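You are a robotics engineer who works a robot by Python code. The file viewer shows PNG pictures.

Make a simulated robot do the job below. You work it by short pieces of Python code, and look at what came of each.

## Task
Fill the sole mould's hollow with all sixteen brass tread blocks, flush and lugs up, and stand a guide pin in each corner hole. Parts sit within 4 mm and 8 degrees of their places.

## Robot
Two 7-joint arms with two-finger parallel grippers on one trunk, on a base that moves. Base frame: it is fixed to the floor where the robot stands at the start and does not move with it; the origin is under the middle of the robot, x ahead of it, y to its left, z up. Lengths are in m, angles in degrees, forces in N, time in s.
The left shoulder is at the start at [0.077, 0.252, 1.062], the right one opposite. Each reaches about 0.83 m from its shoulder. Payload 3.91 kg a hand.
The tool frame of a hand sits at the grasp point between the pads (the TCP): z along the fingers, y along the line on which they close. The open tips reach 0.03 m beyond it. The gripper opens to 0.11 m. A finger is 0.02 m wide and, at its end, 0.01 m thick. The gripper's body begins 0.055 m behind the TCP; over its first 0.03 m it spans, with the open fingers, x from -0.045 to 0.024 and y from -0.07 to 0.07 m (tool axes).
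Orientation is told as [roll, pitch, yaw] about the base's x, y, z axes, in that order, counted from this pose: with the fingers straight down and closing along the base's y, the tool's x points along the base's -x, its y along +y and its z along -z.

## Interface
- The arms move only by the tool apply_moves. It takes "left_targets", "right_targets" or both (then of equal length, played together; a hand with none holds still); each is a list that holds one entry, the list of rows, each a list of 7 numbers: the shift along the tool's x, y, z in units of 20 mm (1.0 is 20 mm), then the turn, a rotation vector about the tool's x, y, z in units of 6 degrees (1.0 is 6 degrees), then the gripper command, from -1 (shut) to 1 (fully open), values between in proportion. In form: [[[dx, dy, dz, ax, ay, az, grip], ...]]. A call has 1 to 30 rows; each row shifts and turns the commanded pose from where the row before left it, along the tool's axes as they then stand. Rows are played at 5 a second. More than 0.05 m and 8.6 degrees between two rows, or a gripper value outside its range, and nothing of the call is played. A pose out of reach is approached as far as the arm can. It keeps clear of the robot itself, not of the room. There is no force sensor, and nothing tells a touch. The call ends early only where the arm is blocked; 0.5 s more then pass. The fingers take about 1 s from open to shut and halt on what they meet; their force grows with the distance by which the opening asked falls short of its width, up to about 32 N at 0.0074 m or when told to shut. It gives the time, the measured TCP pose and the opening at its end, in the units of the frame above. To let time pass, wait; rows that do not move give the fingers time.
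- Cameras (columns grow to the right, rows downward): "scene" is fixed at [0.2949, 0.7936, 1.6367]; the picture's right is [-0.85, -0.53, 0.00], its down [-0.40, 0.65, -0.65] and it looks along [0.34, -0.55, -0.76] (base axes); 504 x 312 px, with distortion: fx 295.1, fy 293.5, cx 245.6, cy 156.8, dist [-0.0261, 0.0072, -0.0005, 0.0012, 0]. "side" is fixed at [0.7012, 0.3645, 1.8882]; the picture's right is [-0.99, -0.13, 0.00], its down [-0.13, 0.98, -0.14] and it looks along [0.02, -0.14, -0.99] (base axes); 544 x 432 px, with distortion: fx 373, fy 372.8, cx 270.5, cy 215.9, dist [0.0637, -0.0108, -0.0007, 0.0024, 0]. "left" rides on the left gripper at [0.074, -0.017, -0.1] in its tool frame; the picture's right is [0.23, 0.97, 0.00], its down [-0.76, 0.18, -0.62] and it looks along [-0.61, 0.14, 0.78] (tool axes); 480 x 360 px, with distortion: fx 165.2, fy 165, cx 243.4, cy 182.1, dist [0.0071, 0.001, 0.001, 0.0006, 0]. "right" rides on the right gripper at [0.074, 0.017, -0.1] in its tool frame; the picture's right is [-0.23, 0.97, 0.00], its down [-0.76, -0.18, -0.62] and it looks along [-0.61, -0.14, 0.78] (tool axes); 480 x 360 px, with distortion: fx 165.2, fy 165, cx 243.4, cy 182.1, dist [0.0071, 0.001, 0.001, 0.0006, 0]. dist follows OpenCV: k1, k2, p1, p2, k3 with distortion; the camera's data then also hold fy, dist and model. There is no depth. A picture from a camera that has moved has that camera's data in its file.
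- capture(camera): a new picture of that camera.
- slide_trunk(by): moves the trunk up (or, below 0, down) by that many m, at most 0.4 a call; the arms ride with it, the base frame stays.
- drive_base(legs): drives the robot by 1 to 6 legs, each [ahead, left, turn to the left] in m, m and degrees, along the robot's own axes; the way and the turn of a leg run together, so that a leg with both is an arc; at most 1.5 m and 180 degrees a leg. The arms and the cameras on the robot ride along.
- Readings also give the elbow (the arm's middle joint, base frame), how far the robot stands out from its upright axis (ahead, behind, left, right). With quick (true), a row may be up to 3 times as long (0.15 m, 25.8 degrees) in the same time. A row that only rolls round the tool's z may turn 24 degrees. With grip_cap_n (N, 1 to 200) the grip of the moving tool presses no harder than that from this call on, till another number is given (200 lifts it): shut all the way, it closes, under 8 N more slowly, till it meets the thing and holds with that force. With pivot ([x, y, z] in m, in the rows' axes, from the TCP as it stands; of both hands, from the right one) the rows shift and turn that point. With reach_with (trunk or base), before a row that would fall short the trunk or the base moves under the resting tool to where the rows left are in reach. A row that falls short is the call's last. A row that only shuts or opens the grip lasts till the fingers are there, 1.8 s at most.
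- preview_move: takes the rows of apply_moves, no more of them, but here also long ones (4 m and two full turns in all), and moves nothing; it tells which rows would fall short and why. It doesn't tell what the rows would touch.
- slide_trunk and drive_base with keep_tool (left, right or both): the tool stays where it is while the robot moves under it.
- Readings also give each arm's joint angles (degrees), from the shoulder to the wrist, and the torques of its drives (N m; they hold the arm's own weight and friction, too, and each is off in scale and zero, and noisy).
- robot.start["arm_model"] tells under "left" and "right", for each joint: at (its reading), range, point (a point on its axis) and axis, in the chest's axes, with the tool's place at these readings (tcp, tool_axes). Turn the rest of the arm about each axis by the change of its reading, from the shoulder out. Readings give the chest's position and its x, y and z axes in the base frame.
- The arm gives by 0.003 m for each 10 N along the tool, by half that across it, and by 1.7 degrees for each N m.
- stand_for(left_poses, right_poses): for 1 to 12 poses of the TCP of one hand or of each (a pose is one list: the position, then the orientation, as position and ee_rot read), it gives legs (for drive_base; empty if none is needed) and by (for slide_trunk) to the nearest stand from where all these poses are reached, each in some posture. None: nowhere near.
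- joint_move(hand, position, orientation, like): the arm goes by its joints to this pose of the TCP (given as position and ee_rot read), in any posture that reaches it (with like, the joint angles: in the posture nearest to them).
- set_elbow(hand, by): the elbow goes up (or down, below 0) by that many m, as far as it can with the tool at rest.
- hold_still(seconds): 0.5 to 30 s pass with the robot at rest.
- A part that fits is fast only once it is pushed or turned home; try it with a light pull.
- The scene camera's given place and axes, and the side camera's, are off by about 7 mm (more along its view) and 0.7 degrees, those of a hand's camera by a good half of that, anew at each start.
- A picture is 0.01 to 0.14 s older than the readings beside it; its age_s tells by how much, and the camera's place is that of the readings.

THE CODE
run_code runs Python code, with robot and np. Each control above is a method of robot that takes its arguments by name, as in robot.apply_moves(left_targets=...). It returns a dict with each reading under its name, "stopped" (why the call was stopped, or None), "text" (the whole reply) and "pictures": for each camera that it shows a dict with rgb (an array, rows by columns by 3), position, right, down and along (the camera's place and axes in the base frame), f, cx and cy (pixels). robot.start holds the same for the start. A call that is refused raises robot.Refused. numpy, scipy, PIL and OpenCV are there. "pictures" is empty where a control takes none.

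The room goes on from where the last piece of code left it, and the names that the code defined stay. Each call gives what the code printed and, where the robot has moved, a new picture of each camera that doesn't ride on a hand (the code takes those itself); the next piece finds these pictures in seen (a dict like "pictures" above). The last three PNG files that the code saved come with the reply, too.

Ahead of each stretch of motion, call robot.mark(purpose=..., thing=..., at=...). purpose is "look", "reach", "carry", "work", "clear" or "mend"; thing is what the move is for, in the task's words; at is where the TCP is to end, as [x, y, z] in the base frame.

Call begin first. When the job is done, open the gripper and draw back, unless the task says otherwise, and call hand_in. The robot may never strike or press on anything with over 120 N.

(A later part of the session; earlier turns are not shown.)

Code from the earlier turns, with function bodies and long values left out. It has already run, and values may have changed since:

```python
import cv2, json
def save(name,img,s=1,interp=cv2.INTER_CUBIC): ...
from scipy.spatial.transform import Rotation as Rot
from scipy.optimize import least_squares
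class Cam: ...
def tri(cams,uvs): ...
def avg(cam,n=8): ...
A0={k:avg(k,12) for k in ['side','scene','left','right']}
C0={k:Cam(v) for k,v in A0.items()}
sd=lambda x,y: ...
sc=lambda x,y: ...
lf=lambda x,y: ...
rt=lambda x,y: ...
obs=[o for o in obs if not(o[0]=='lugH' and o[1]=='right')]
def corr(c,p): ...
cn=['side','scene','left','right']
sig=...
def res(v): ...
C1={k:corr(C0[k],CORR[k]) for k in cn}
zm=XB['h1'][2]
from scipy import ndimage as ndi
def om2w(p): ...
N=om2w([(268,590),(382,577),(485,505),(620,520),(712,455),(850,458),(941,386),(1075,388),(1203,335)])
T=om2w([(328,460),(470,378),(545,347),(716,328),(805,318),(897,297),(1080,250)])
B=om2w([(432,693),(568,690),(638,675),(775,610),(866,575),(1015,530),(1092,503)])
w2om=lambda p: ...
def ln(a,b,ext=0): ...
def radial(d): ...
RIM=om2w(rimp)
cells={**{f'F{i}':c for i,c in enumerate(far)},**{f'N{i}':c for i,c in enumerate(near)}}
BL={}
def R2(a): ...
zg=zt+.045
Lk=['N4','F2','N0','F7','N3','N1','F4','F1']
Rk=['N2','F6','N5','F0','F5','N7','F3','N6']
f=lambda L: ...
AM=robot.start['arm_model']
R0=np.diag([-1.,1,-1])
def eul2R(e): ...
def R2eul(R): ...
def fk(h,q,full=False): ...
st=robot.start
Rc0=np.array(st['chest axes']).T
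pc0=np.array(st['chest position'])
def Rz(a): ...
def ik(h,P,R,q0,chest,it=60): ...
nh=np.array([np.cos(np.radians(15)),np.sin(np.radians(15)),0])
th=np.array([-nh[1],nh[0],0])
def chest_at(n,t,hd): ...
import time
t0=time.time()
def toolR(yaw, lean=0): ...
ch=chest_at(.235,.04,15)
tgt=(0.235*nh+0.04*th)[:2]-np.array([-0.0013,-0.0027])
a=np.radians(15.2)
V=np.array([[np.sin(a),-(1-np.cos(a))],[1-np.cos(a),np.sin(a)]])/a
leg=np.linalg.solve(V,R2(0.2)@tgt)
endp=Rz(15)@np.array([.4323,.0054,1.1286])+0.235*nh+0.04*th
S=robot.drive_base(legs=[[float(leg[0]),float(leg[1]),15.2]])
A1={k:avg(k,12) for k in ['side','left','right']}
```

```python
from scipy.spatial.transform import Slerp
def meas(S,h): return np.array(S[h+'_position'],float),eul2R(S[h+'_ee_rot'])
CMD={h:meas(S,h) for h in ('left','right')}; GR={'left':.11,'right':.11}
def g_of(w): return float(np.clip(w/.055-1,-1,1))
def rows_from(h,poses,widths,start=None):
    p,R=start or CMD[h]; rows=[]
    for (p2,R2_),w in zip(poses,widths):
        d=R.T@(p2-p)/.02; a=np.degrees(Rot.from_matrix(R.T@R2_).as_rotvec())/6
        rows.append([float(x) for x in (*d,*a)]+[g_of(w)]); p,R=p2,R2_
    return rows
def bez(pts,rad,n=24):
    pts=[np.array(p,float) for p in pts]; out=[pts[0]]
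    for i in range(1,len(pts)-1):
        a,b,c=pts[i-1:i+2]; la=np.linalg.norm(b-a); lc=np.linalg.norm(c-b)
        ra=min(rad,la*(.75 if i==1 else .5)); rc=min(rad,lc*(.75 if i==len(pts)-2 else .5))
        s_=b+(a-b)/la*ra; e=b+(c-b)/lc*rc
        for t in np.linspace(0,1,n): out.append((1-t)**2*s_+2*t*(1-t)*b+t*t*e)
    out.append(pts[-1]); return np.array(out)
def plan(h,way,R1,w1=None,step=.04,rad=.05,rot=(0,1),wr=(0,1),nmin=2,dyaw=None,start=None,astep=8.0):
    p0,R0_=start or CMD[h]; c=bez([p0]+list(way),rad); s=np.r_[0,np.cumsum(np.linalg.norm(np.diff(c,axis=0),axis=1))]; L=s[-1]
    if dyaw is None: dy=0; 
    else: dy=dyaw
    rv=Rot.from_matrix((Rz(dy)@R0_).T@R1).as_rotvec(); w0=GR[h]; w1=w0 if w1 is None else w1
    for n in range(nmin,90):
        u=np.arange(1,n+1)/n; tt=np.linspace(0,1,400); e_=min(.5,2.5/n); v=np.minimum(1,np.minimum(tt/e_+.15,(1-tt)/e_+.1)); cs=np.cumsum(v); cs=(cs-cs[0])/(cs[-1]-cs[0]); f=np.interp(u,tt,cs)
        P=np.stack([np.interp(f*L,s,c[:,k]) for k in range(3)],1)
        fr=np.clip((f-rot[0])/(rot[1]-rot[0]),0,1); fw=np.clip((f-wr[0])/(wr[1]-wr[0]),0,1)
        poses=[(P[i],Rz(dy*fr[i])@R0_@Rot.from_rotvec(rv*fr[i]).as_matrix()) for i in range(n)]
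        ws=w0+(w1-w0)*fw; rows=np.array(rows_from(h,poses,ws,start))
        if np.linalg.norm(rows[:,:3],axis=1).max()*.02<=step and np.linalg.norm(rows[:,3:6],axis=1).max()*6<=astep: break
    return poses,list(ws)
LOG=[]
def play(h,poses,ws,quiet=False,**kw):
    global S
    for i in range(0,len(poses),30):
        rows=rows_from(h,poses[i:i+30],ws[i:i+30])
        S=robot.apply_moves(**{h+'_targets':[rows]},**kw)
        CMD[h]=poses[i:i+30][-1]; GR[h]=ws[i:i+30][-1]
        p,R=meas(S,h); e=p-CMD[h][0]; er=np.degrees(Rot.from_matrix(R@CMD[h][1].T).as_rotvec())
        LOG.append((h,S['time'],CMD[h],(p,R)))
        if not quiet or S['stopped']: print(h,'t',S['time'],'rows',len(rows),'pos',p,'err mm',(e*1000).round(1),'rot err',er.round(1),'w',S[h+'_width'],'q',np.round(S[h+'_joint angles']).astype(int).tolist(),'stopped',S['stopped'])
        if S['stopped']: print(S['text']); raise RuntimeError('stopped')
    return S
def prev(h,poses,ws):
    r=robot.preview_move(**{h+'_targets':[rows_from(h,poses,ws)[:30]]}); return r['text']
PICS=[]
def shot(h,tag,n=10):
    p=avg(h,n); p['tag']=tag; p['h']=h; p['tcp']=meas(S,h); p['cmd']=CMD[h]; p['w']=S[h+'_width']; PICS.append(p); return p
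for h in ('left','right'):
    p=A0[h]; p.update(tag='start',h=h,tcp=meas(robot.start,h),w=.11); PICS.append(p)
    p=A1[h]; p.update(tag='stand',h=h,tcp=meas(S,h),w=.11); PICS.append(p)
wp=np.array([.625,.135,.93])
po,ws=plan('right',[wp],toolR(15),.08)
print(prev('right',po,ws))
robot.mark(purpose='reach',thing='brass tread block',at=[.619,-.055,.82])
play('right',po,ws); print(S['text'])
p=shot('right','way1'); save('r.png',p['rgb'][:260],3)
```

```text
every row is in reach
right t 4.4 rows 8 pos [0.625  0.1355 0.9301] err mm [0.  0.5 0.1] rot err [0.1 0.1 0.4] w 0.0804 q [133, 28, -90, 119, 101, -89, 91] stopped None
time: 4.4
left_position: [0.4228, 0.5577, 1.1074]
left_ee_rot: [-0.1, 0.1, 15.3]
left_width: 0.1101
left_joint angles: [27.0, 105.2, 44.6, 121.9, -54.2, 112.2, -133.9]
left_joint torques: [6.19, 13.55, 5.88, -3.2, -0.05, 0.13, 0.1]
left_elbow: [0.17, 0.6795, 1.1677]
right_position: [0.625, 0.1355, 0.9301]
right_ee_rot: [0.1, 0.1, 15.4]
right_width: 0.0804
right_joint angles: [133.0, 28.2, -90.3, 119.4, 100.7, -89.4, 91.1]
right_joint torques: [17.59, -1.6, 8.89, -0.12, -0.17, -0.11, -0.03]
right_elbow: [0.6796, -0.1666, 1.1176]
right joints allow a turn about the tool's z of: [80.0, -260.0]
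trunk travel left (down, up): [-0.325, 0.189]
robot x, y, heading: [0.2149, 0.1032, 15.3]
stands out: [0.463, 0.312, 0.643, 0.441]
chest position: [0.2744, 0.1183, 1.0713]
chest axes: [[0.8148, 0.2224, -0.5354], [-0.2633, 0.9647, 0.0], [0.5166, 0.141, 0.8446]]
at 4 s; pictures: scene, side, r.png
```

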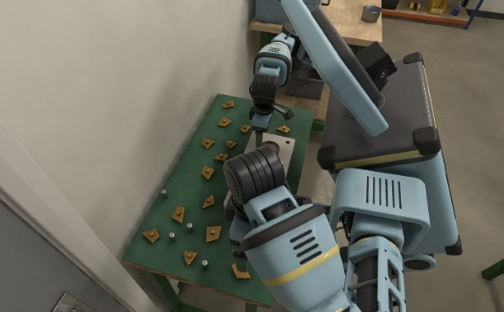

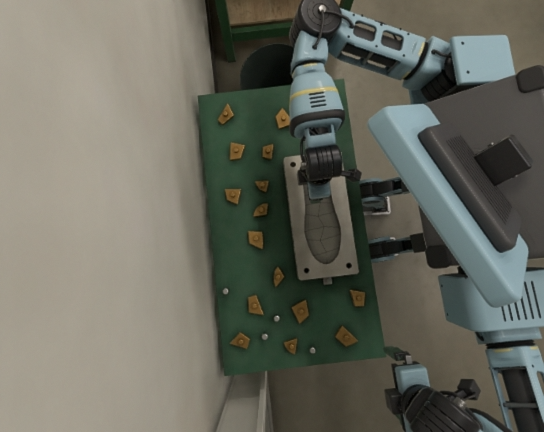

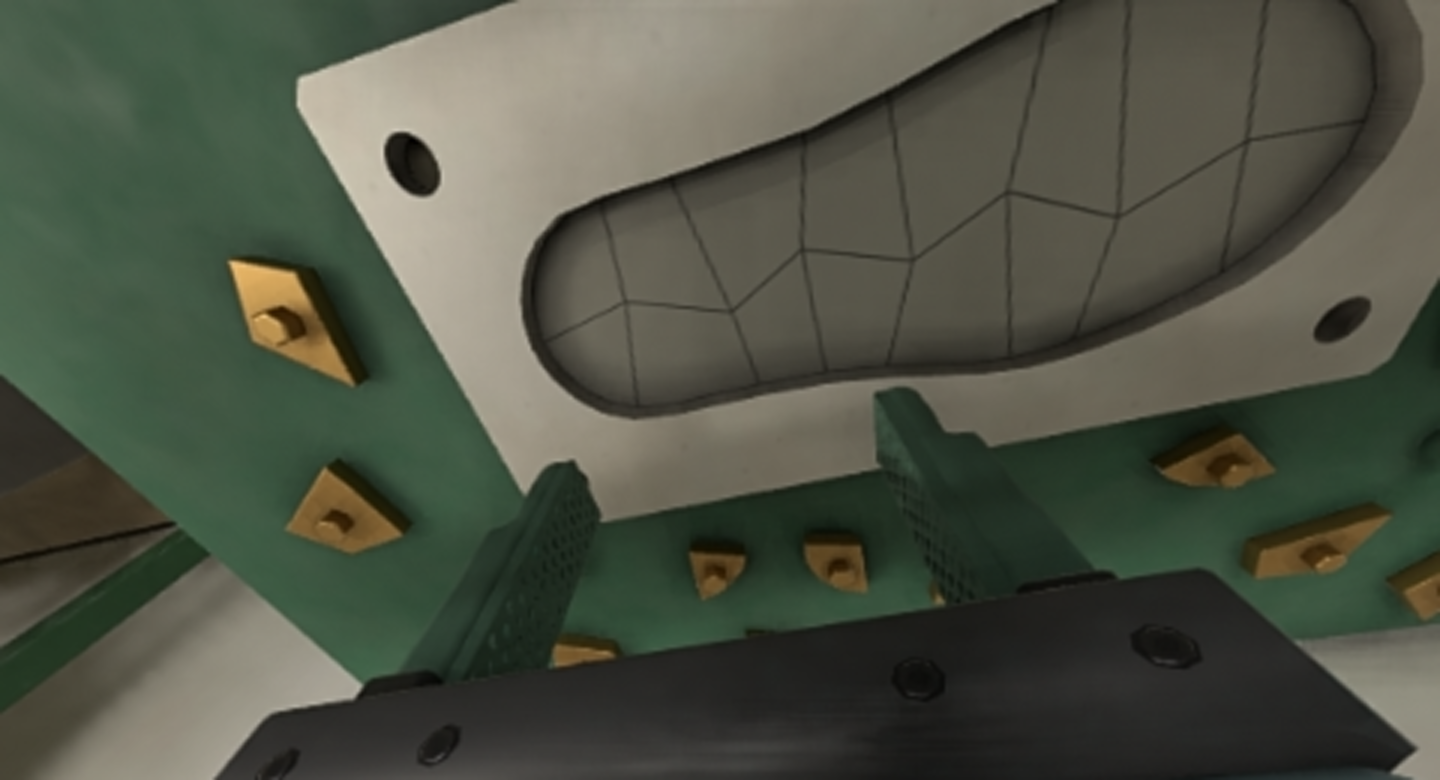

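```python
u3=lambda x,y:np.array([(x+.5)/3-.5,(y+.5)/3-.5])
VIEW={'side':A0['side'],'scene':A0['scene'],'left':A0['left'],'right':A0['right'],'l1':A1['left'],'r1':A1['right'],'r2':PICS[-1]}
VC={'side':'side','scene':'scene','left':'left','right':'right','l1':'left','r1':'right','r2':'right'}
new={'r1':{'h2':(429,134),'h1':(523,334),'h3':(942,224),'n7':(548,216),'n6':(610,221),'n5':(645,185),'n4':(707,190),'n3':(750,152),'n2':(812,165),'n1':(866,126),'lugC':(344,235),'lugD':(373,379),'lugB':(1096,226),'lugG':(1221,251),'pin4':(1300,151),'pin2':(1101,331),'pin3':(1150,367),'t2':(33,104),'t3':(1199,454)},
'r2':{'h2':(412,163),'h3':(1342,319),'n7':(625,301),'n6':(732,312),'n5':(802,250),'n4':(912,260),'n3':(1009,192),'n2':(1118,215),'n1':(1248,141),'lugC':(272,327),'lugD':(331,526),'lugE':(1229,473),'lugF':(1326,561)},
'l1':{'h4':(391,202),'h3':(420,381),'n1':(346,278),'n2':(298,282),'n3':(231,240),'n4':(189,251),'n5':(111,214),'n6':(72,225),'lugA':(551,206),'lug':(684,322),'pin4':(686,449),'pin2':(572,508),'pin3':(616,548),'t4':(808,178),'lugG':(665,484)}}
obs2=list(obs)+[(n,v,u3(*uv)) for v in new for n,uv in new[v].items()]+[(f'n{i}','side',C1['side'].proj(np.r_[N[i],zm-.01])) for i in range(1,8)]
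CV={k:Cam(v) for k,v in VIEW.items()}; vn=[k for k in VIEW if k not in('side','scene')]
names=sorted(set(o[0] for o in obs2))
X0=np.array([tri([CV[o[1]] for o in obs2 if o[0]==n],[o[2] for o in obs2 if o[0]==n])[0] for n in names])
nv=24+6*len(vn)
def cams_of(v):
    cs={k:corr(CV[k],v[6*cn.index(VC[k]):][:6]) for k in VIEW}
    for i,k in enumerate(vn): cs[k]=corr(cs[k],v[24+6*i:][:6])
    return cs
def res(v):
    cs=cams_of(v); X=dict(zip(names,v[nv:].reshape(-1,3)))
    r=[(cs[c].proj(X[n])-uv)/.35 for n,c,uv in obs2]
    r+=[v[6*i:6*i+6]/sig[k] for i,k in enumerate(cn)]
    r+=[v[24+6*i:][:6]/np.array([.0004]*3+[.002]*3) for i in range(len(vn))]
    for g in (['h1','h2','h3','h4'],['t1','t2','t3','t4'],[n for n in names if n[:3]=='lug'],[n for n in names if n[:3]=='pin'],[n for n in names if n[0]=='n']):
        z=np.array([X[n][2] for n in g]); r.append((z-z.mean())/.0001)
    return np.concatenate(r)
s=least_squares(res,np.r_[np.zeros(nv),X0.ravel()],loss='soft_l1',x_scale=.01)
np.set_printoptions(suppress=True,linewidth=200)
print(s.cost); print((s.x[:nv].reshape(-1,6)*1000).round(1))
XB=dict(zip(names,s.x[nv:].reshape(-1,3)))
for n in names: print(n,XB[n].round(4),end='; ')
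r=res(s.x)[:2*len(obs2)].reshape(-1,2)*.35
print([(o[0],o[1],e.round(1)) for o,e in zip(obs2,r) if np.abs(e).max()>.6])
CORR={k:s.x[6*i:6*i+6].copy() for i,k in enumerate(cn)}
def fingers(p,c,s=8,box=(140,110,340,200)):
    x0,y0,x1,y1=box; im=cv2.resize(np.clip(p['rgb'][y0:y1,x0:x1]*1.8,0,255).astype(np.uint8),None,fx=s,fy=s,interpolation=cv2.INTER_CUBIC); P,R=p['tcp']
    for sg in (1,-1):
        q=np.array([[.01,0,-.03],[.01,0,.03],[-.01,0,.03],[-.01,0,-.03]])+[0,sg*p['w']/2,0]
        uv=(c.proj(q@R.T+P)-[x0,y0]+.5)*s-.5; cv2.polylines(im,[uv.round().astype(np.int32)],False,(255,0,0),1)
    return im
cs=cams_of(s.x)
save('f.png',np.vstack([fingers(VIEW['r2'],corr(CV['r2'],CORR['right'])),fingers(VIEW['r1'],corr(CV['r1'],CORR['right']))]))
save('f2.png',fingers(VIEW['l1'],corr(CV['l1'],CORR['left'])))
```

```text
48.776496933455455
[[  0.1   3.7  -0.1  -7.8  -2.4 -11.6]
 [  0.1  -2.6   2.8   9.   12.3   3.2]
 [ -0.7   0.3  -4.2   1.4 -12.3  -0.6]
 [  3.9  -0.   12.7  -4.5  -4.4   3.3]
 [ -0.1  -0.    0.1   0.1  -0.2   0.8]
 [ -0.    0.2  -0.   -1.6   0.1  -0.1]
 [  0.1   0.   -0.1   0.1  -0.6  -1. ]
 [  0.1   0.    0.1  -0.4   0.8   1.4]
 [ -0.   -0.2  -0.    1.4  -1.8  -0.6]]
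h1 [0.6793 0.0652 0.8198]; h2 [0.5633 0.0351 0.8198]; h3 [0.5995 0.3652 0.8198]; h4 [0.4834 0.3346 0.8198]; lug [0.4652 0.5335 0.7969]; lug2 [ 0.9039 -0.0679  0.7969]; lugA [0.4406 0.4218 0.7969]; lugB [0.5989 0.4814 0.7969]; lugC [ 0.6215 -0.0554  0.7969]; lugD [ 0.7269 -0.0798  0.7969]; lugE [0.6769 0.3937 0.7969]; lugF [0.7323 0.4854 0.7969]; lugG [0.612  0.5794 0.7969]; lugH [0.7551 0.5865 0.7969]; n1 [0.5498 0.3051 0.8081]; n2 [0.5705 0.2738 0.8081]; n3 [0.565  0.233  0.8081]; n4 [0.5862 0.2054 0.8081]; n5 [0.5844 0.1638 0.8081]; n6 [0.6059 0.1385 0.8081]; n7 [0.6039 0.0965 0.8081]; pin1 [0.818  0.4553 0.8152]; pin2 [0.6649 0.5085 0.8152]; pin3 [0.691  0.5613 0.8152]; pin4 [0.5561 0.5776 0.8152]; t1 [ 1.001  -0.1222  0.7765]; t2 [ 0.559  -0.2385  0.7765]; t3 [0.7866 0.688  0.7765]; t4 [0.344  0.571  0.7765]; [('lugE', 'scene', array([-0.2, -0.6])), ('lugG', 'scene', array([0.7, 0.1])), ('t4', 'left', array([0.1, 0.6])), ('n1', 'l1', array([ 0.5, -0.6])), ('n3', 'l1', array([0. , 0.7])), ('n4', 'l1', array([-0.6,  0. ])), ('lugG', 'l1', array([-0.2,  1. ]))]
at 4 s; pictures: f.png, f2.png
```

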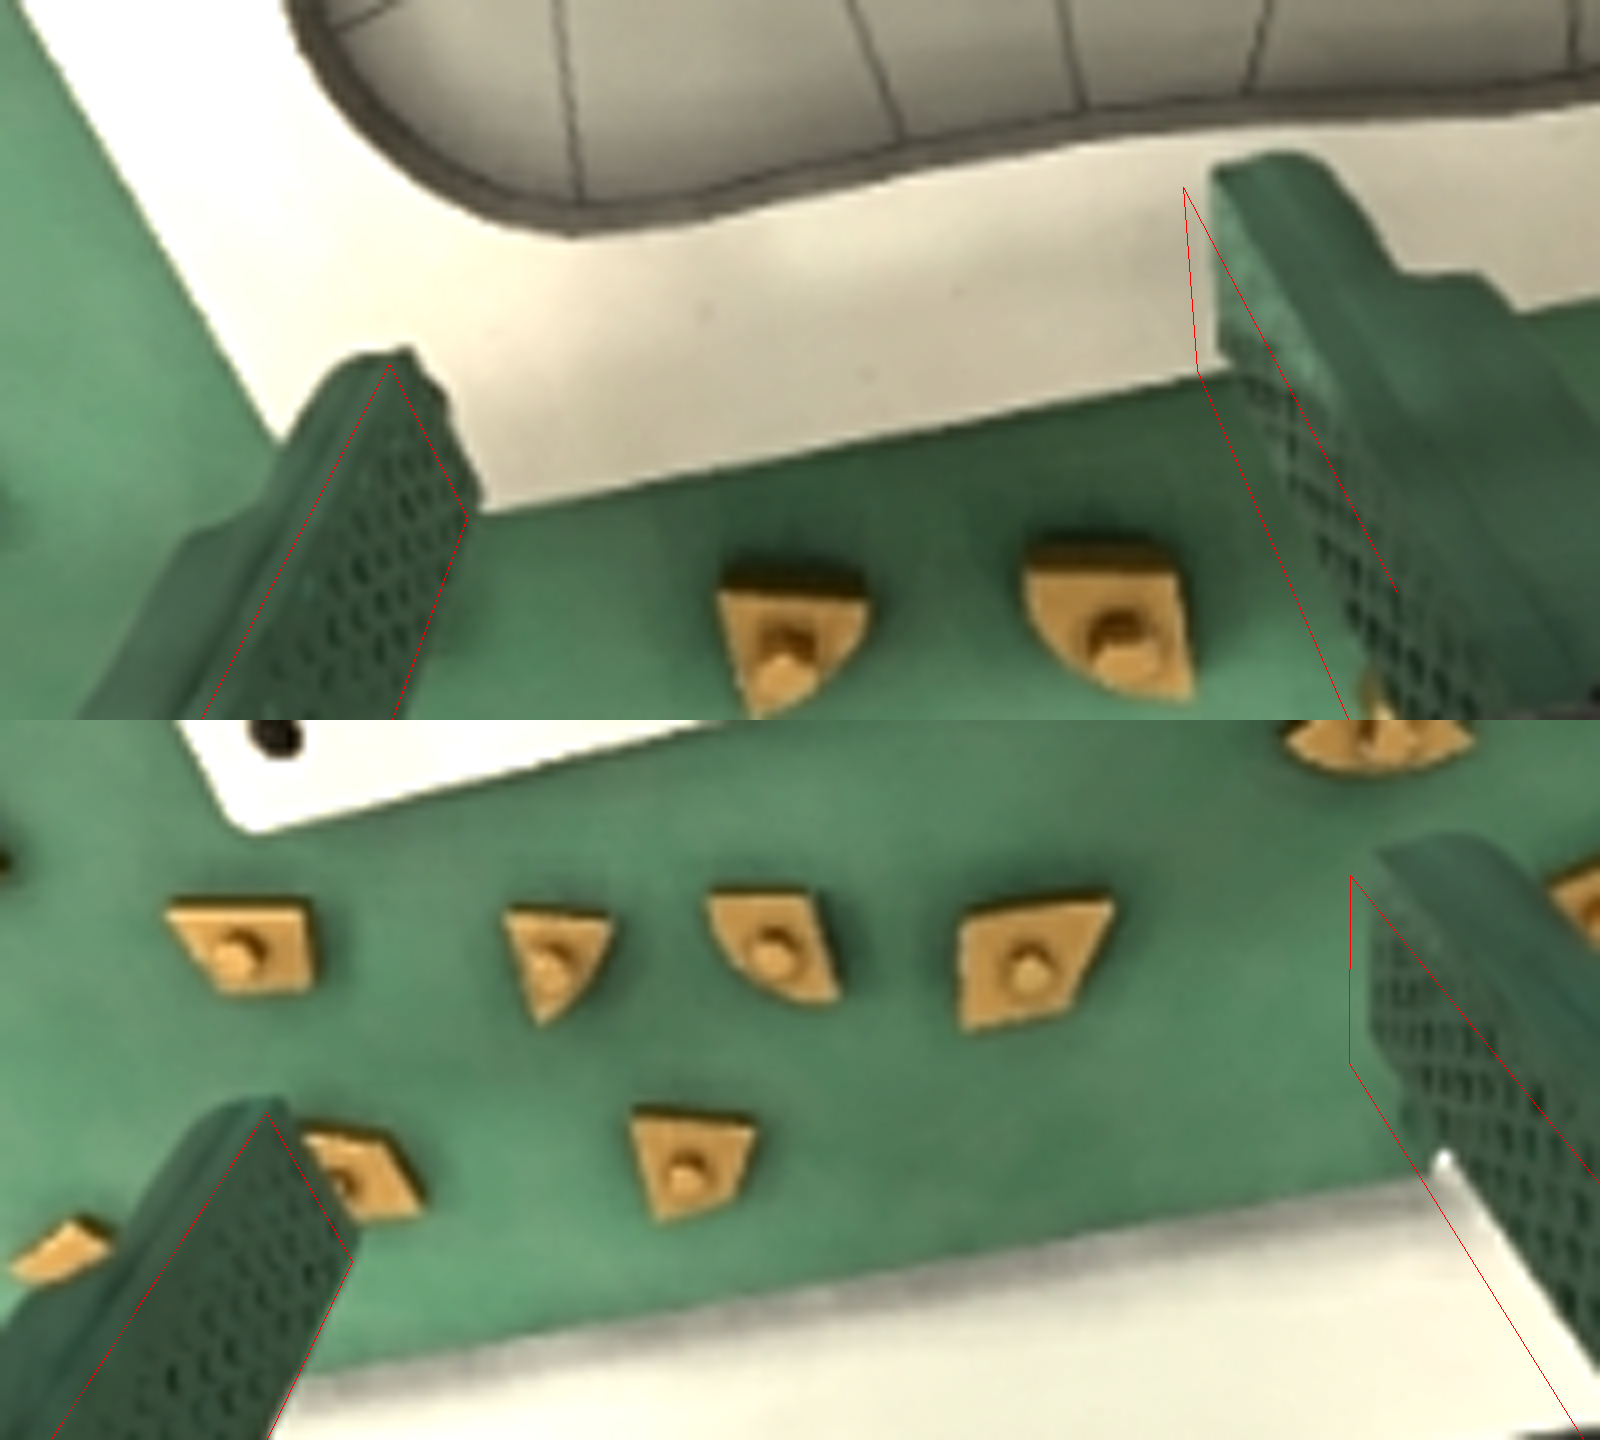

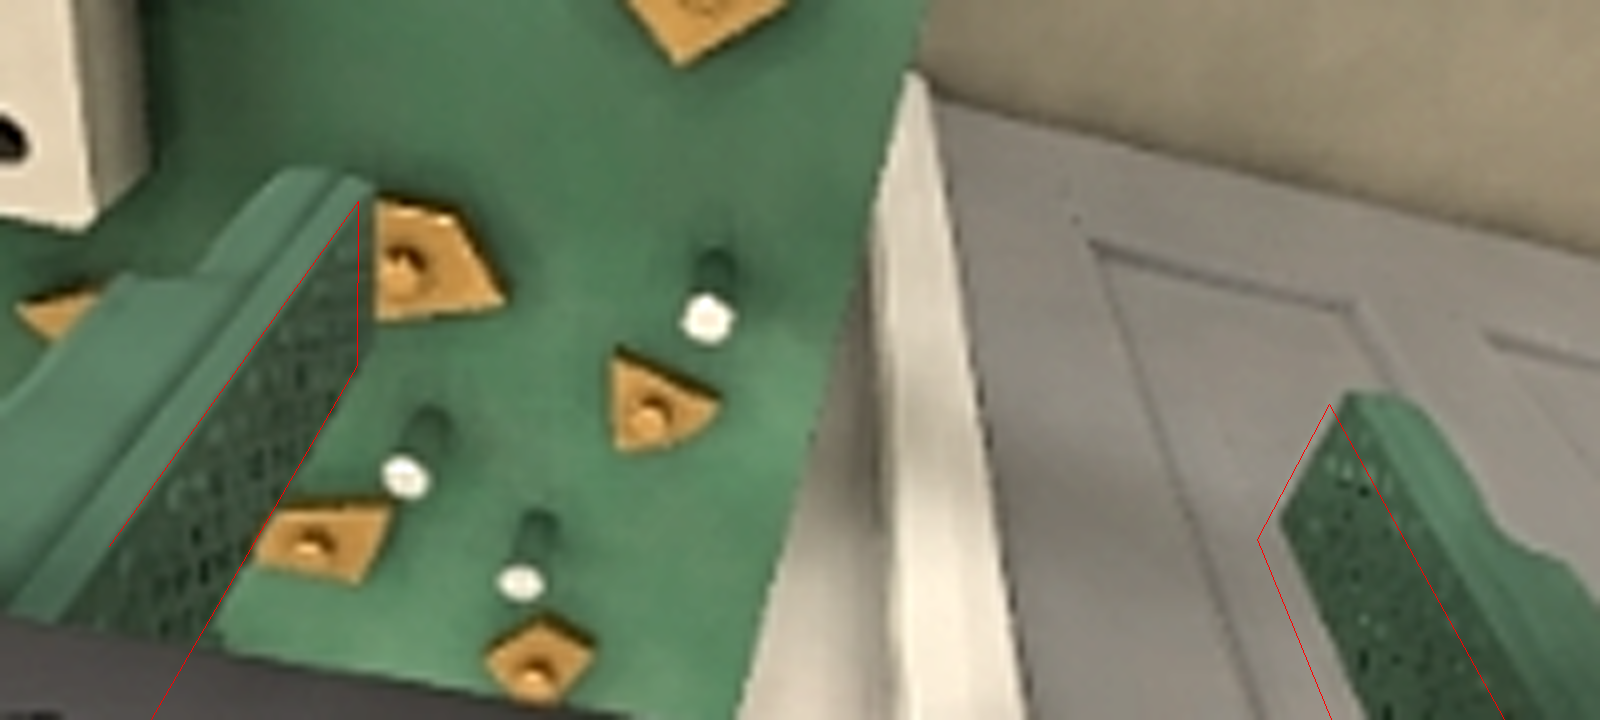

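```python
u8=lambda x,y:np.array([(x+.5)/8-.5+140,(y+.5)/8-.5+110])
FO=[('r2',1,1,u8(1212,168)),('r2',-1,1,u8(1219,352)),('r2',1,-1,u8(412,347)),('r2',-1,-1,u8(484,497)),
('r1',1,1,u8(1374,128)),('r1',-1,1,u8(1372,318)),('r1',1,-1,u8(284,379)),('r1',-1,-1,u8(360,525)),
('l1',1,-1,u8(376,183)),('l1',-1,-1,u8(375,345)),('l1',1,1,u8(1346,395)),('l1',-1,1,u8(1279,520))]
def res2(v):
    r=res(v[:-3]); tz,hw,dw=v[-3:]; out=[]
    for k,sx,sy,uv in FO:
        p=VIEW[k]; c=corr(CV[k],v[6*cn.index(VC[k]):][:6]); P,R=p['tcp']
        out.append((c.proj(P+R@np.array([sx*(.01+hw),sy*(p['w']/2+dw),.03+tz]))-uv)/.4)
    return np.r_[r,np.concatenate(out),tz/.002,hw/.001,dw/.0005]
s2=least_squares(res2,np.r_[s.x,0,0,0],loss='soft_l1',x_scale=.01)
print(s2.cost,(s2.x[-3:]*1000).round(2)); print((s2.x[:nv].reshape(-1,6)*1000).round(1)); print((res2(s2.x)[-27:-3]*.4).round(1))
XB=dict(zip(names,s2.x[nv:-3].reshape(-1,3)))
for n in ['h1','h2','h3','h4','n4','lugC','pin1','t1']: print(n,XB[n].round(4),end='; ')
CORR={k:s2.x[6*i:6*i+6].copy() for i,k in enumerate(cn)}
zt=XB['t1'][2]; zm=XB['h1'][2]; zl=XB['lugC'][2]; zf=XB['n4'][2]
c=corr(CV['r2'],CORR['right']); L=XB['lugC']
save('o.png',np.hstack([c.ortho(L[0]-.035,L[0]+.035,L[1]-.035,L[1]+.035,z,.0001) for z in (zl,zt+.0105)]))
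```

```text
57.35485021386751 [ 0.94 -0.37 -0.02]
[[ -0.6   2.1  -0.5  -7.2  -3.6 -10.5]
 [ -0.8  -3.8   3.9   9.4  12.4   4.3]
 [ -2.7   1.7  -2.9   2.4 -13.   -0.4]
 [  1.8   1.3  14.4  -4.3  -4.7   4.6]
 [ -0.   -0.    0.1   0.1   0.    1.3]
 [  0.    0.2  -0.   -1.9   0.4  -0.2]
 [  0.   -0.   -0.1   0.6  -0.8  -0.5]
 [  0.1   0.1   0.1  -0.7   0.6   1. ]
 [ -0.1  -0.2  -0.    1.5  -2.2  -1. ]]
[-0.5 -0.   0.  -0.6 -0.4  0.1 -0.1  0.1  0.3  0.9  0.1  0.2 -0.  -0.2  0.8 -0.3  0.   0.3 -0.   0.   0.2 -0.7 -0.3  0.2]
h1 [0.6814 0.063  0.8189]; h2 [0.5653 0.0329 0.8189]; h3 [0.6018 0.3634 0.8189]; h4 [0.4855 0.3329 0.8189]; n4 [0.5883 0.2034 0.8073]; lugC [ 0.6234 -0.0579  0.796 ]; pin1 [0.8207 0.4534 0.8143]; t1 [ 1.0037 -0.1254  0.7754];
at 4 s; pictures: o.png
```

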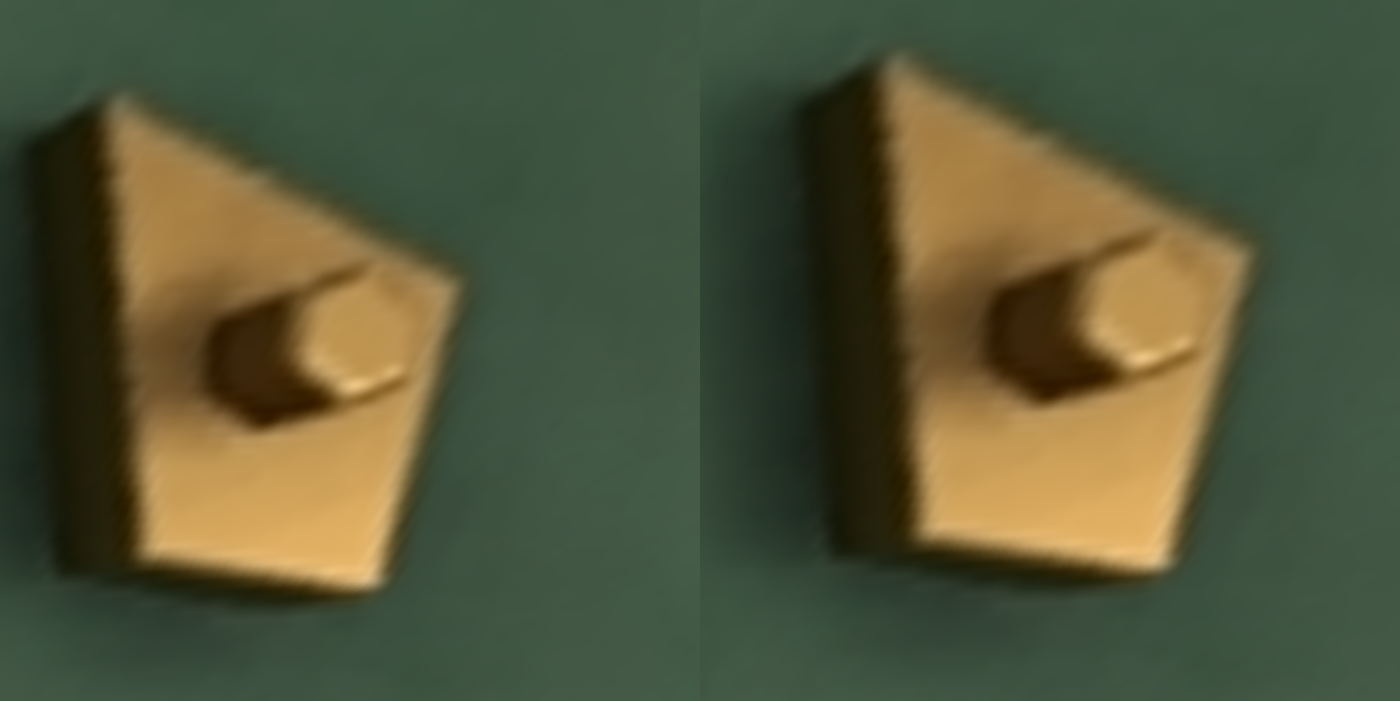

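```python
ZB=zt+.0105; TIP=.031
hov=np.array([L[0],L[1],ZB+TIP+.05])
po,ws=plan('right',[hov+[0,.02,.03],hov],toolR(-7),.04)
play('right',po,ws)
p=shot('right','hoverN6'); save('r.png',p['rgb'][:260],3)
c=corr(Cam(p),CORR['right'])
save('o.png',np.hstack([c.ortho(L[0]-.035,L[0]+.035,L[1]-.035,L[1]+.035,z,.0001) for z in (zl,ZB)]))
```

```text
right t 6.7 rows 8 pos [ 0.6228 -0.0568  0.8664] err mm [-0.6  1.1 -0.5] rot err [ 0.2 -0.1  0.1] w 0.0402 q [127, 67, -96, 141, 90, -87, 96] stopped None
at 7 s; pictures: scene, side, r.png, o.png
```

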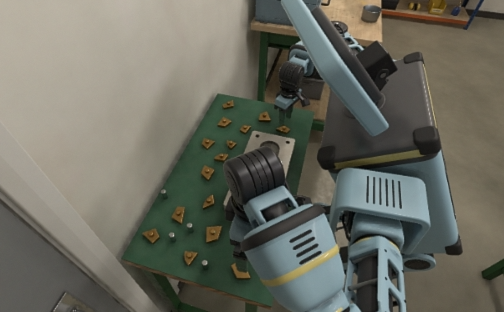

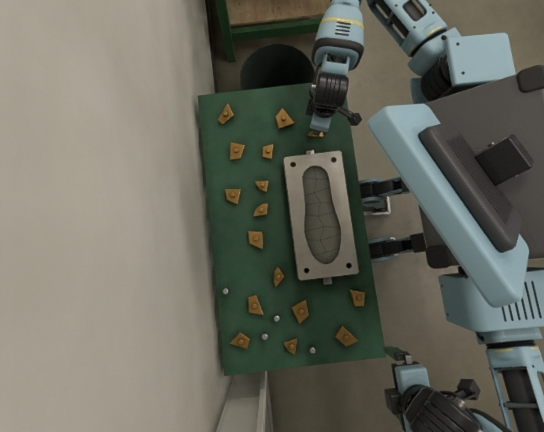

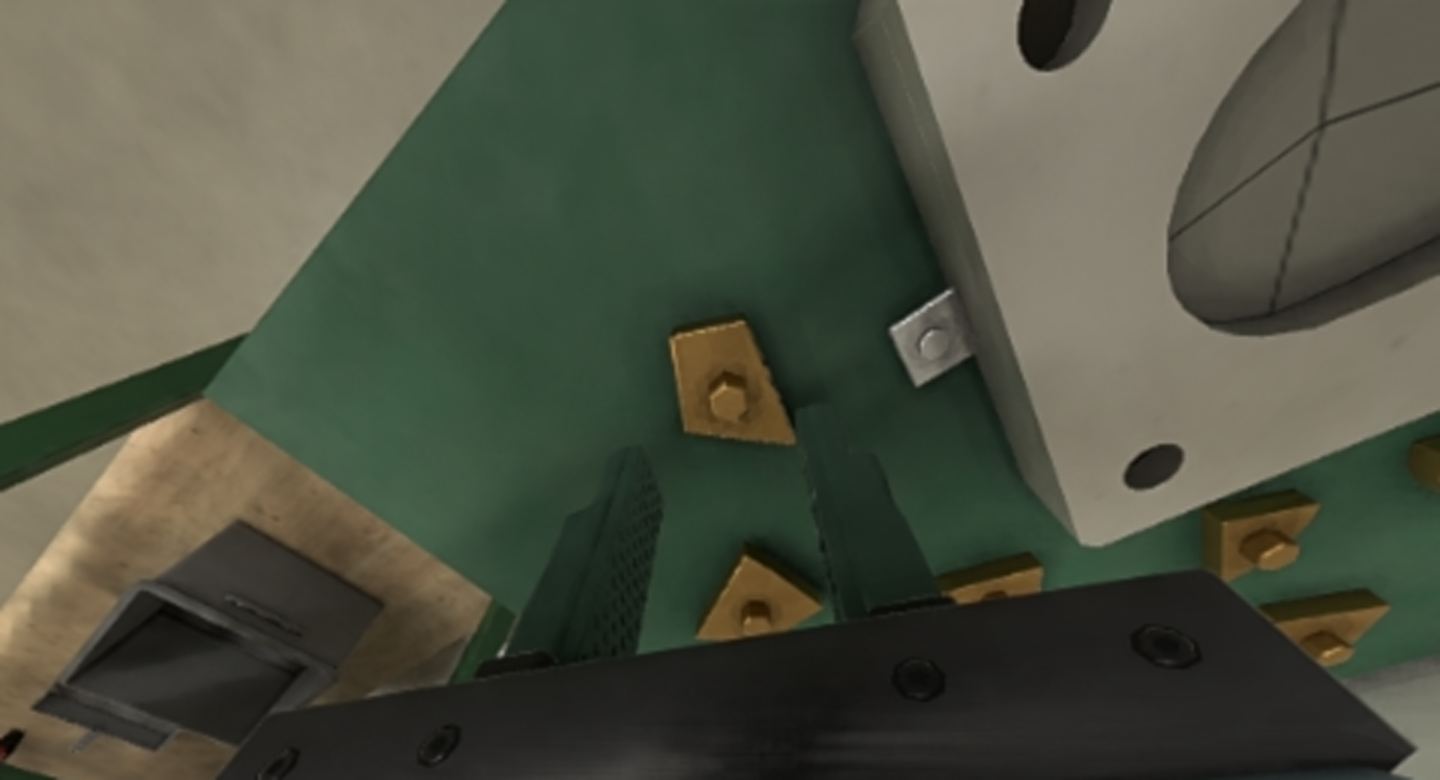

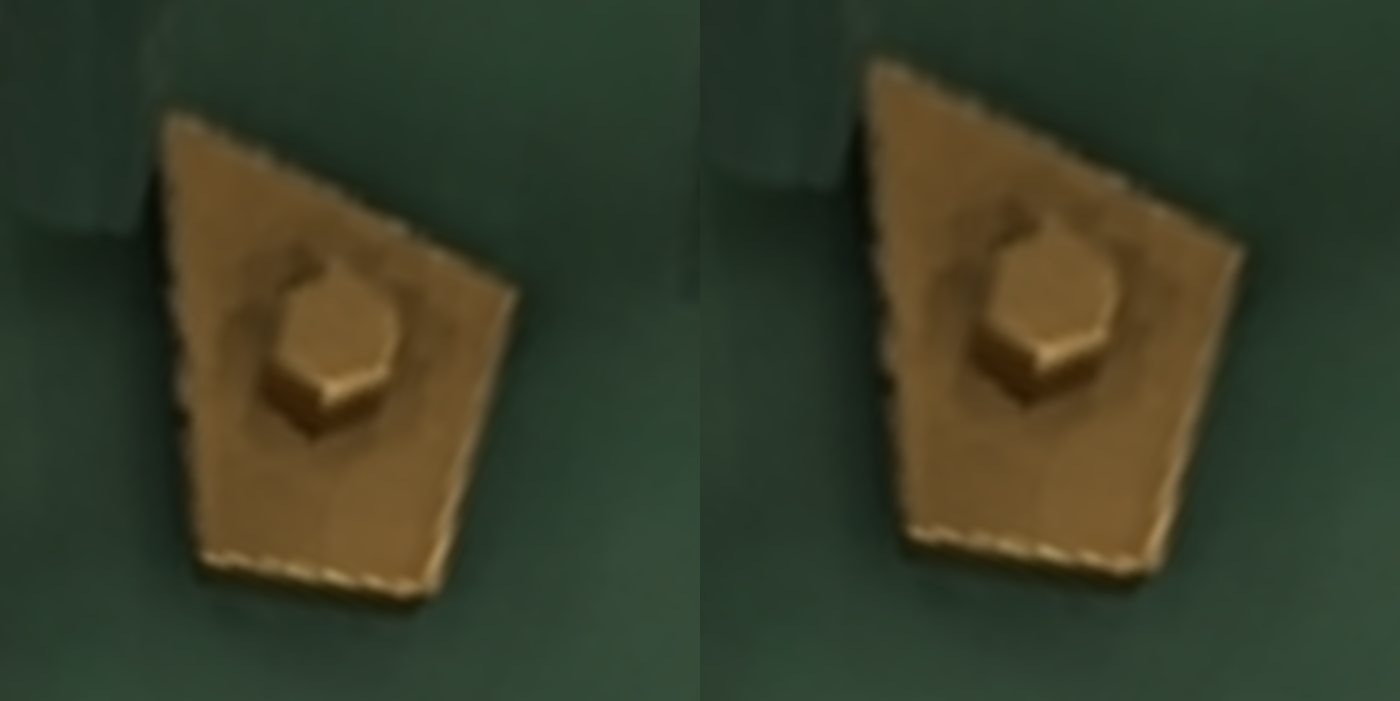

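```python
from scipy.interpolate import CubicSpline
H=np.array([XB[k][:2] for k in ('h1','h2','h3','h4')]); mc=H.mean(0); d=(H[2]+H[3]-H[0]-H[1]); mth=np.degrees(np.arctan2(d[1],d[0]))-90
w2m=lambda p,c=None,t=None:(np.asarray(p)[...,:2]-(mc if c is None else c))@R2(mth if t is None else t)
print(mc,mth,w2m(H))
# old side-camera estimates -> new frame
cS=corr(C0['side'],CORR['side'])
def renew(p,zo,zn): p=np.asarray(p); return cS.onz(C1['side'].proj(np.concatenate([p,np.full(p.shape[:-1]+(1,),zo)],-1)),zn)[...,:2]
zm_o=0.8178
rim_i=w2m(renew(RIM,zm_o,zm)); Ni=w2m(renew(N,zm_o-.01,zf)); Ti=w2m(renew(T,zm_o-.01,zf)); Bi=w2m(renew(B,zm_o-.01,zf))
for k,b in BL.items(): b['c0']=renew(b['cen'],.7841,ZB)
sl=np.r_[0,np.cumsum(np.linalg.norm(np.diff(np.vstack([rim_i,rim_i[:1]]),axis=0),axis=1))]; NR=64
ur=np.linspace(0,1,NR+1); rc=np.stack([np.interp(ur*sl[-1],sl,np.r_[rim_i[:,k],rim_i[0,k]]) for k in (0,1)],1); rc[-1]=rc[0]
sp=CubicSpline(ur,rc,bc_type='periodic'); dd=sp(ur[:-1],1); rn=np.c_[dd[:,1],-dd[:,0]]/np.linalg.norm(dd,axis=1)[:,None]; rc=rc[:-1]
US=np.linspace(0,1,256,endpoint=False); WS=CubicSpline(ur,np.vstack([np.eye(NR),np.eye(NR)[:1]]),bc_type='periodic')(US)
# model vector: pose3, zm, zf, hole a,b,r, outer A,B, nodes14, end offsets 16, rim NR
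ends0=np.vstack([Ni[0],Ni[8],Ti,Bi]); endn=[0,6]+list(range(7))*2
hm=np.abs(w2m(H)).mean(0)
M0=np.r_[mc,np.radians(mth),zm,zf,hm,.008,.085,.18,Ni[1:8].ravel(),np.zeros(16),np.zeros(NR)]
def mparts(M):
    nodes=M[10:24].reshape(7,2); e=ends0-Ni[1:8][endn]; e=e/np.linalg.norm(e,axis=1)[:,None]
    ends=ends0+np.c_[-e[:,1],e[:,0]]*M[24:40,None]; rim=WS@(rc+rn*M[40:,None]); return nodes,ends,rim
def m2w(p,z,M): p=np.asarray(p); return np.concatenate([p@R2(np.degrees(M[2])).T+M[:2],np.full(p.shape[:-1]+(1,),z)],-1)
def msamples(M):
    nodes,ends,rim=mparts(M); P=[];Tn=[];K=[];Z=[]
    def add(p,t,k,z): P.append(p);Tn.append(t/np.linalg.norm(t,axis=1)[:,None]);K.append(np.full(len(p),k));Z.append(np.full(len(p),z))
    f=np.linspace(.14,.86,9)[:,None]
    for a,b in [(nodes[i],nodes[i+1]) for i in range(6)]+[(nodes[endn[i]],ends[i]) for i in range(16)]: add(a+(b-a)*f,np.tile(b-a,(9,1)),0,M[4])
    add(rim,np.roll(rim,-1,0)-np.roll(rim,1,0),1,M[3])
    an=np.linspace(0,2*np.pi,16,endpoint=False)
    for sx in (1,-1):
        for sy in (1,-1): add(np.array([sx*M[5],sy*M[6]])+M[7]*np.c_[np.cos(an),np.sin(an)],np.c_[-np.sin(an),np.cos(an)],2,M[3])
    for sg in (1,-1):
        g=np.linspace(-.93,.93,40); add(np.c_[np.full(40,sg*M[8]),g*M[9]],np.tile([0.,1],(40,1)),3,M[3])
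        g=np.linspace(-.85,.85,20); add(np.c_[g*M[8],np.full(20,sg*M[9])],np.tile([1.,0],(20,1)),3,M[3])
    P=np.vstack(P);Tn=np.vstack(Tn);Rm=R2(np.degrees(M[2]))
    return np.c_[P@Rm.T+M[:2],np.concatenate(Z)],np.c_[Tn@Rm.T,np.zeros(len(P))],np.concatenate(K)
def handmask(p,c,grow=3):
    # True where the gripper covers the picture
    m=np.zeros(p['rgb'].shape[:2],np.uint8)
    if 'tcp' not in p: return m>0
    P,R=p['tcp']
    for sg in (1,-1):
        w=p['w']/2
        for (z0,z1,t) in ((.032,.005,.011),(.012,-.06,.02)):
            q=np.array([[x,sg*(w+y),z] for x in (-.0105,.0105) for y in (-.0005,t) for z in (z0,z1)])
            cv2.fillConvexPoly(m,cv2.convexHull(c.proj(q@R.T+P).round().astype(np.int32)),1)
    poly=[(60,262),(88,235),(405,186),(480,250),(480,360),(0,360),(0,300)] if p['h']=='right' else [(0,300),(70,262),(95,215),(128,183),(378,221),(400,255),(480,330),(480,360),(0,360)]
    cv2.fillPoly(m,[np.array(poly,np.int32)],1)
    return ndi.binary_dilation(m>0,iterations=grow)
def prof(img,uv,nr,ts):
    q=uv[:,None]+nr[:,None]*ts[None,:,None]
    return ndi.map_coordinates(img,[q[...,1],q[...,0]],order=3,mode='nearest')
def peak(g,ts):
    i=np.clip(g.argmax(1),1,len(ts)-2); k=np.arange(len(g)); a,b,c_=g[k,i-1],g[k,i],g[k,i+1]
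    den=a-2*b+c_; off=np.where(den<-1e-9,.5*(a-c_)/np.minimum(den,-1e-9),0)
    return ts[i]+np.clip(off,-1,1)*(ts[1]-ts[0]),b,(g.argmax(1)>0)&(g.argmax(1)<len(ts)-1)
def inimg(uv,shape,b=4): return (uv[:,0]>b)&(uv[:,0]<shape[1]-b-1)&(uv[:,1]>b)&(uv[:,1]<shape[0]-b-1)
def normals(c,X,Tn):
    uv=c.proj(X); t=c.proj(X+Tn*1e-4)-uv; t/=np.linalg.norm(t,axis=1)[:,None]+1e-12; return uv,np.c_[t[:,1],-t[:,0]]
def mmeasure(p,c,M,rng=2.5,extra=None):
    X,Tn,K=msamples(M); uv,nr=normals(c,X,Tn); f=p['f32']; gray=f.mean(2)
    ok=inimg(uv,gray.shape)&(((X-c.pos)@c.R[2])>.03)
    hmk=handmask(p,c); brass=ndi.binary_dilation((f[...,0]-f[...,2])>0.42*f[...,0]+3,iterations=3); green=(f[...,1]-f[...,0])>8
    bad=hmk|brass
    if extra is not None: bad=bad|extra
    iu=np.clip(uv.round().astype(int),0,[gray.shape[1]-1,gray.shape[0]-1]); ok&=~bad[iu[:,1],iu[:,0]]
    ok&=~(ndi.binary_dilation(green,iterations=3)[iu[:,1],iu[:,0]]&(K<3))
    # seams hidden by the rim
    rim=mparts(M)[2]; rp=c.proj(m2w(rim,M[3],M)).astype(np.float32); rf=c.proj(m2w(rim,M[4],M)).astype(np.float32)
    for i in np.nonzero(ok&(K==0))[0]: ok[i]=min(cv2.pointPolygonTest(rp,tuple(uv[i].tolist()),True),cv2.pointPolygonTest(rf,tuple(uv[i].tolist()),True))>2.5
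    idx=np.nonzero(ok)[0]; ts=np.arange(-rng-2,rng+2.01,.25); pr=prof(gray,uv[idx],nr[idx],ts)
    g1=np.abs(ndi.gaussian_filter1d(pr,2,axis=1,order=1))*4; g2=ndi.gaussian_filter1d(pr,3,axis=1,order=2)*16
    g=np.where((K[idx]==0)[:,None],g2,g1)[:,8:-8]; t,sv,inn=peak(g,ts[8:-8])
    good=inn&(sv>np.where(K[idx]==0,2.5,6))
    idx=idx[good]; return idx,uv[idx]+nr[idx]*t[good,None],nr[idx],K[idx]
A0['side']['h']='side'; A0['scene']['h']='scene'
def mBA(pics,M,CORR,rng=2.5,fitM=True,verbose=True):
    n=len(pics); base=[Cam(p) for p in pics]; nM=len(M)
    for p in pics: p.setdefault('d',np.zeros(6))
    ms=[mmeasure(p,corr(corr(b,CORR[p['h']]),p['d']),M,rng) for p,b in zip(pics,base)]
    ks=np.array([.2,.3,.3,.5])
    def rs(v):
        Mv=v[:nM]; X=msamples(Mv)[0]; co={k:v[nM+6*i:][:6] for i,k in enumerate(cn)}; out=[]
        for j,(p,b,(idx,uv,nr,K)) in enumerate(zip(pics,base,ms)):
            d=v[nM+24+6*j:][:6]; c=corr(corr(b,co[p['h']]),d)
            out.append(((c.proj(X[idx])-uv)*nr).sum(1)/ks[K]/(1 if 'tcp' in p else 1.5)); 
        for j,p in enumerate(pics): out.append(v[nM+24+6*j:][:6]/np.array([.0004]*3+[.002]*3)*3)
        for k in cn: out.append(co[k]/sig[k]*np.array([1,1,.5,1,1,1])*3)
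        tz,hw,dw=v[-3:]
        for k,sx,sy,uv in FO:
            p=VIEW[k]; c=corr(CV[k],co[VC[k]]); P,R=p['tcp']
            out.append((c.proj(P+R@np.array([sx*(.01+hw),sy*(p['w']/2+dw),.03+tz]))-uv)/.4*3)
        out.append(3*np.array([tz/.002,hw/.001,dw/.0005]))
        out.append((Mv-M0)/np.r_[np.full(10,.05),np.full(nM-10,.004)]); ro=Mv[40:]; out.append((ro*2-np.roll(ro,1)-np.roll(ro,-1))/.002)
        return np.concatenate(out)
    v0=np.r_[M,np.concatenate([CORR[k] for k in cn]),np.concatenate([p['d'] for p in pics]),FP]
    ne=sum(len(m[0]) for m in ms)
    def rr(v):
        r=rs(v); e=r[:ne]; r[:ne]=np.sign(e)*np.sqrt(4*np.log1p(e*e/4)); return r
    s=least_squares(rr,v0,x_scale=.001,max_nfev=12); v=s.x
    for j,p in enumerate(pics): p['d']=v[nM+24+6*j:][:6].copy()
    CO={k:v[nM+6*i:][:6].copy() for i,k in enumerate(cn)}
    if verbose:
        r=rs(v); i=0
        for p,m in zip(pics,ms):
            e=r[i:i+len(m[0])]*ks[m[3]]; i+=len(m[0]); print(p['h'],p.get('tag'),len(e),[round(float(np.median(np.abs(e[m[3]==k]))),2) if (m[3]==k).any() else None for k in range(4)],(p['d']*1000).round(1))
        print({k:(x*1000).round(1) for k,x in CO.items()},(v[-3:]*1000).round(2)); print(v[:10].round(4),np.degrees(v[2]))
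    return v[:nM],CO,v[-3:]
FP=s2.x[-3:].copy(); M=M0.copy()
def camof(p): return corr(corr(Cam(p),CORR[p['h']]),p.get('d',np.zeros(6)))
def overlay(p,M,s=3):
    im=cv2.resize(p['rgb'],None,fx=s,fy=s,interpolation=cv2.INTER_CUBIC); uv=camof(p).proj(msamples(M)[0])
    for q in (uv+.5)*s-.5:
        if 0<=q[0]<im.shape[1] and 0<=q[1]<im.shape[0]: cv2.circle(im,(int(round(q[0])),int(round(q[1]))),1,(255,0,0),-1)
    return im
t0=time.time()
MP=[A0['side'],A0['scene']]+PICS
for rng in (4,2.5,1.5): M,CORR,FP=mBA(MP,M,CORR,rng,verbose=rng<2)
print(time.time()-t0)
save('a.png',overlay(PICS[4],M)[:700]); save('b.png',overlay(PICS[5],M)[:700]); save('c.png',overlay(PICS[3],M)[:700])
```

```text
[0.58347655 0.19803729] 14.861707940238148 [[ 0.0599635  -0.15567423]
 [-0.0599635  -0.15493277]
 [ 0.0601055   0.15516707]
 [-0.0601055   0.15543993]]
side None 601 [0.07, 0.05, 0.11, 0.1] [-0.   0.   0.  -0.4 -0.2 -0.7]
scene None 527 [0.09, 0.06, None, 0.09] [ 0.  -0.   0.   0.6  0.6  0.2]
left start 202 [0.16, 0.05, 0.1, 0.13] [-0.2 -0.   0.   0.4 -1.3  0.6]
left stand 433 [0.14, 0.1, 0.09, 0.1] [-0.   0.  -0.   0.3 -1.  -0. ]
right start 446 [0.12, 0.06, 0.11, 0.08] [ 0.   0.2  0.  -2.2  0.5 -1. ]
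right stand 569 [0.13, 0.1, 0.08, 0.08] [ 0.2  0.2 -0.2 -0.6  1.8  1.6]
right way1 488 [0.09, 0.08, 0.06, 0.06] [-0.1 -0.3  0.2  1.  -2.  -1.3]
right hoverN6 124 [0.1, 0.12, 0.08, 0.15] [-0.  -0.1 -0.1  0.6 -0.4 -0.3]
{'side': array([ -0.6,   2.2,   0.5,  -6.7,  -3.7, -10.7]), 'scene': array([ 1.4, -2.9,  6.2,  9.3,  9. ,  3.1]), 'left': array([ -3.2,   1.9,  -2.9,   3. , -10.3,  -0.9]), 'right': array([ 1.7,  1.1, 14.3, -6.1, -3.7,  4.1])} [ 0.77 -0.34 -0.  ]
[0.5843 0.1985 0.2603 0.8187 0.8058 0.06   0.1553 0.0081 0.0853 0.1805] 14.911614118921586
42.15115809440613
at 7 s; pictures: a.png, b.png, c.png
```

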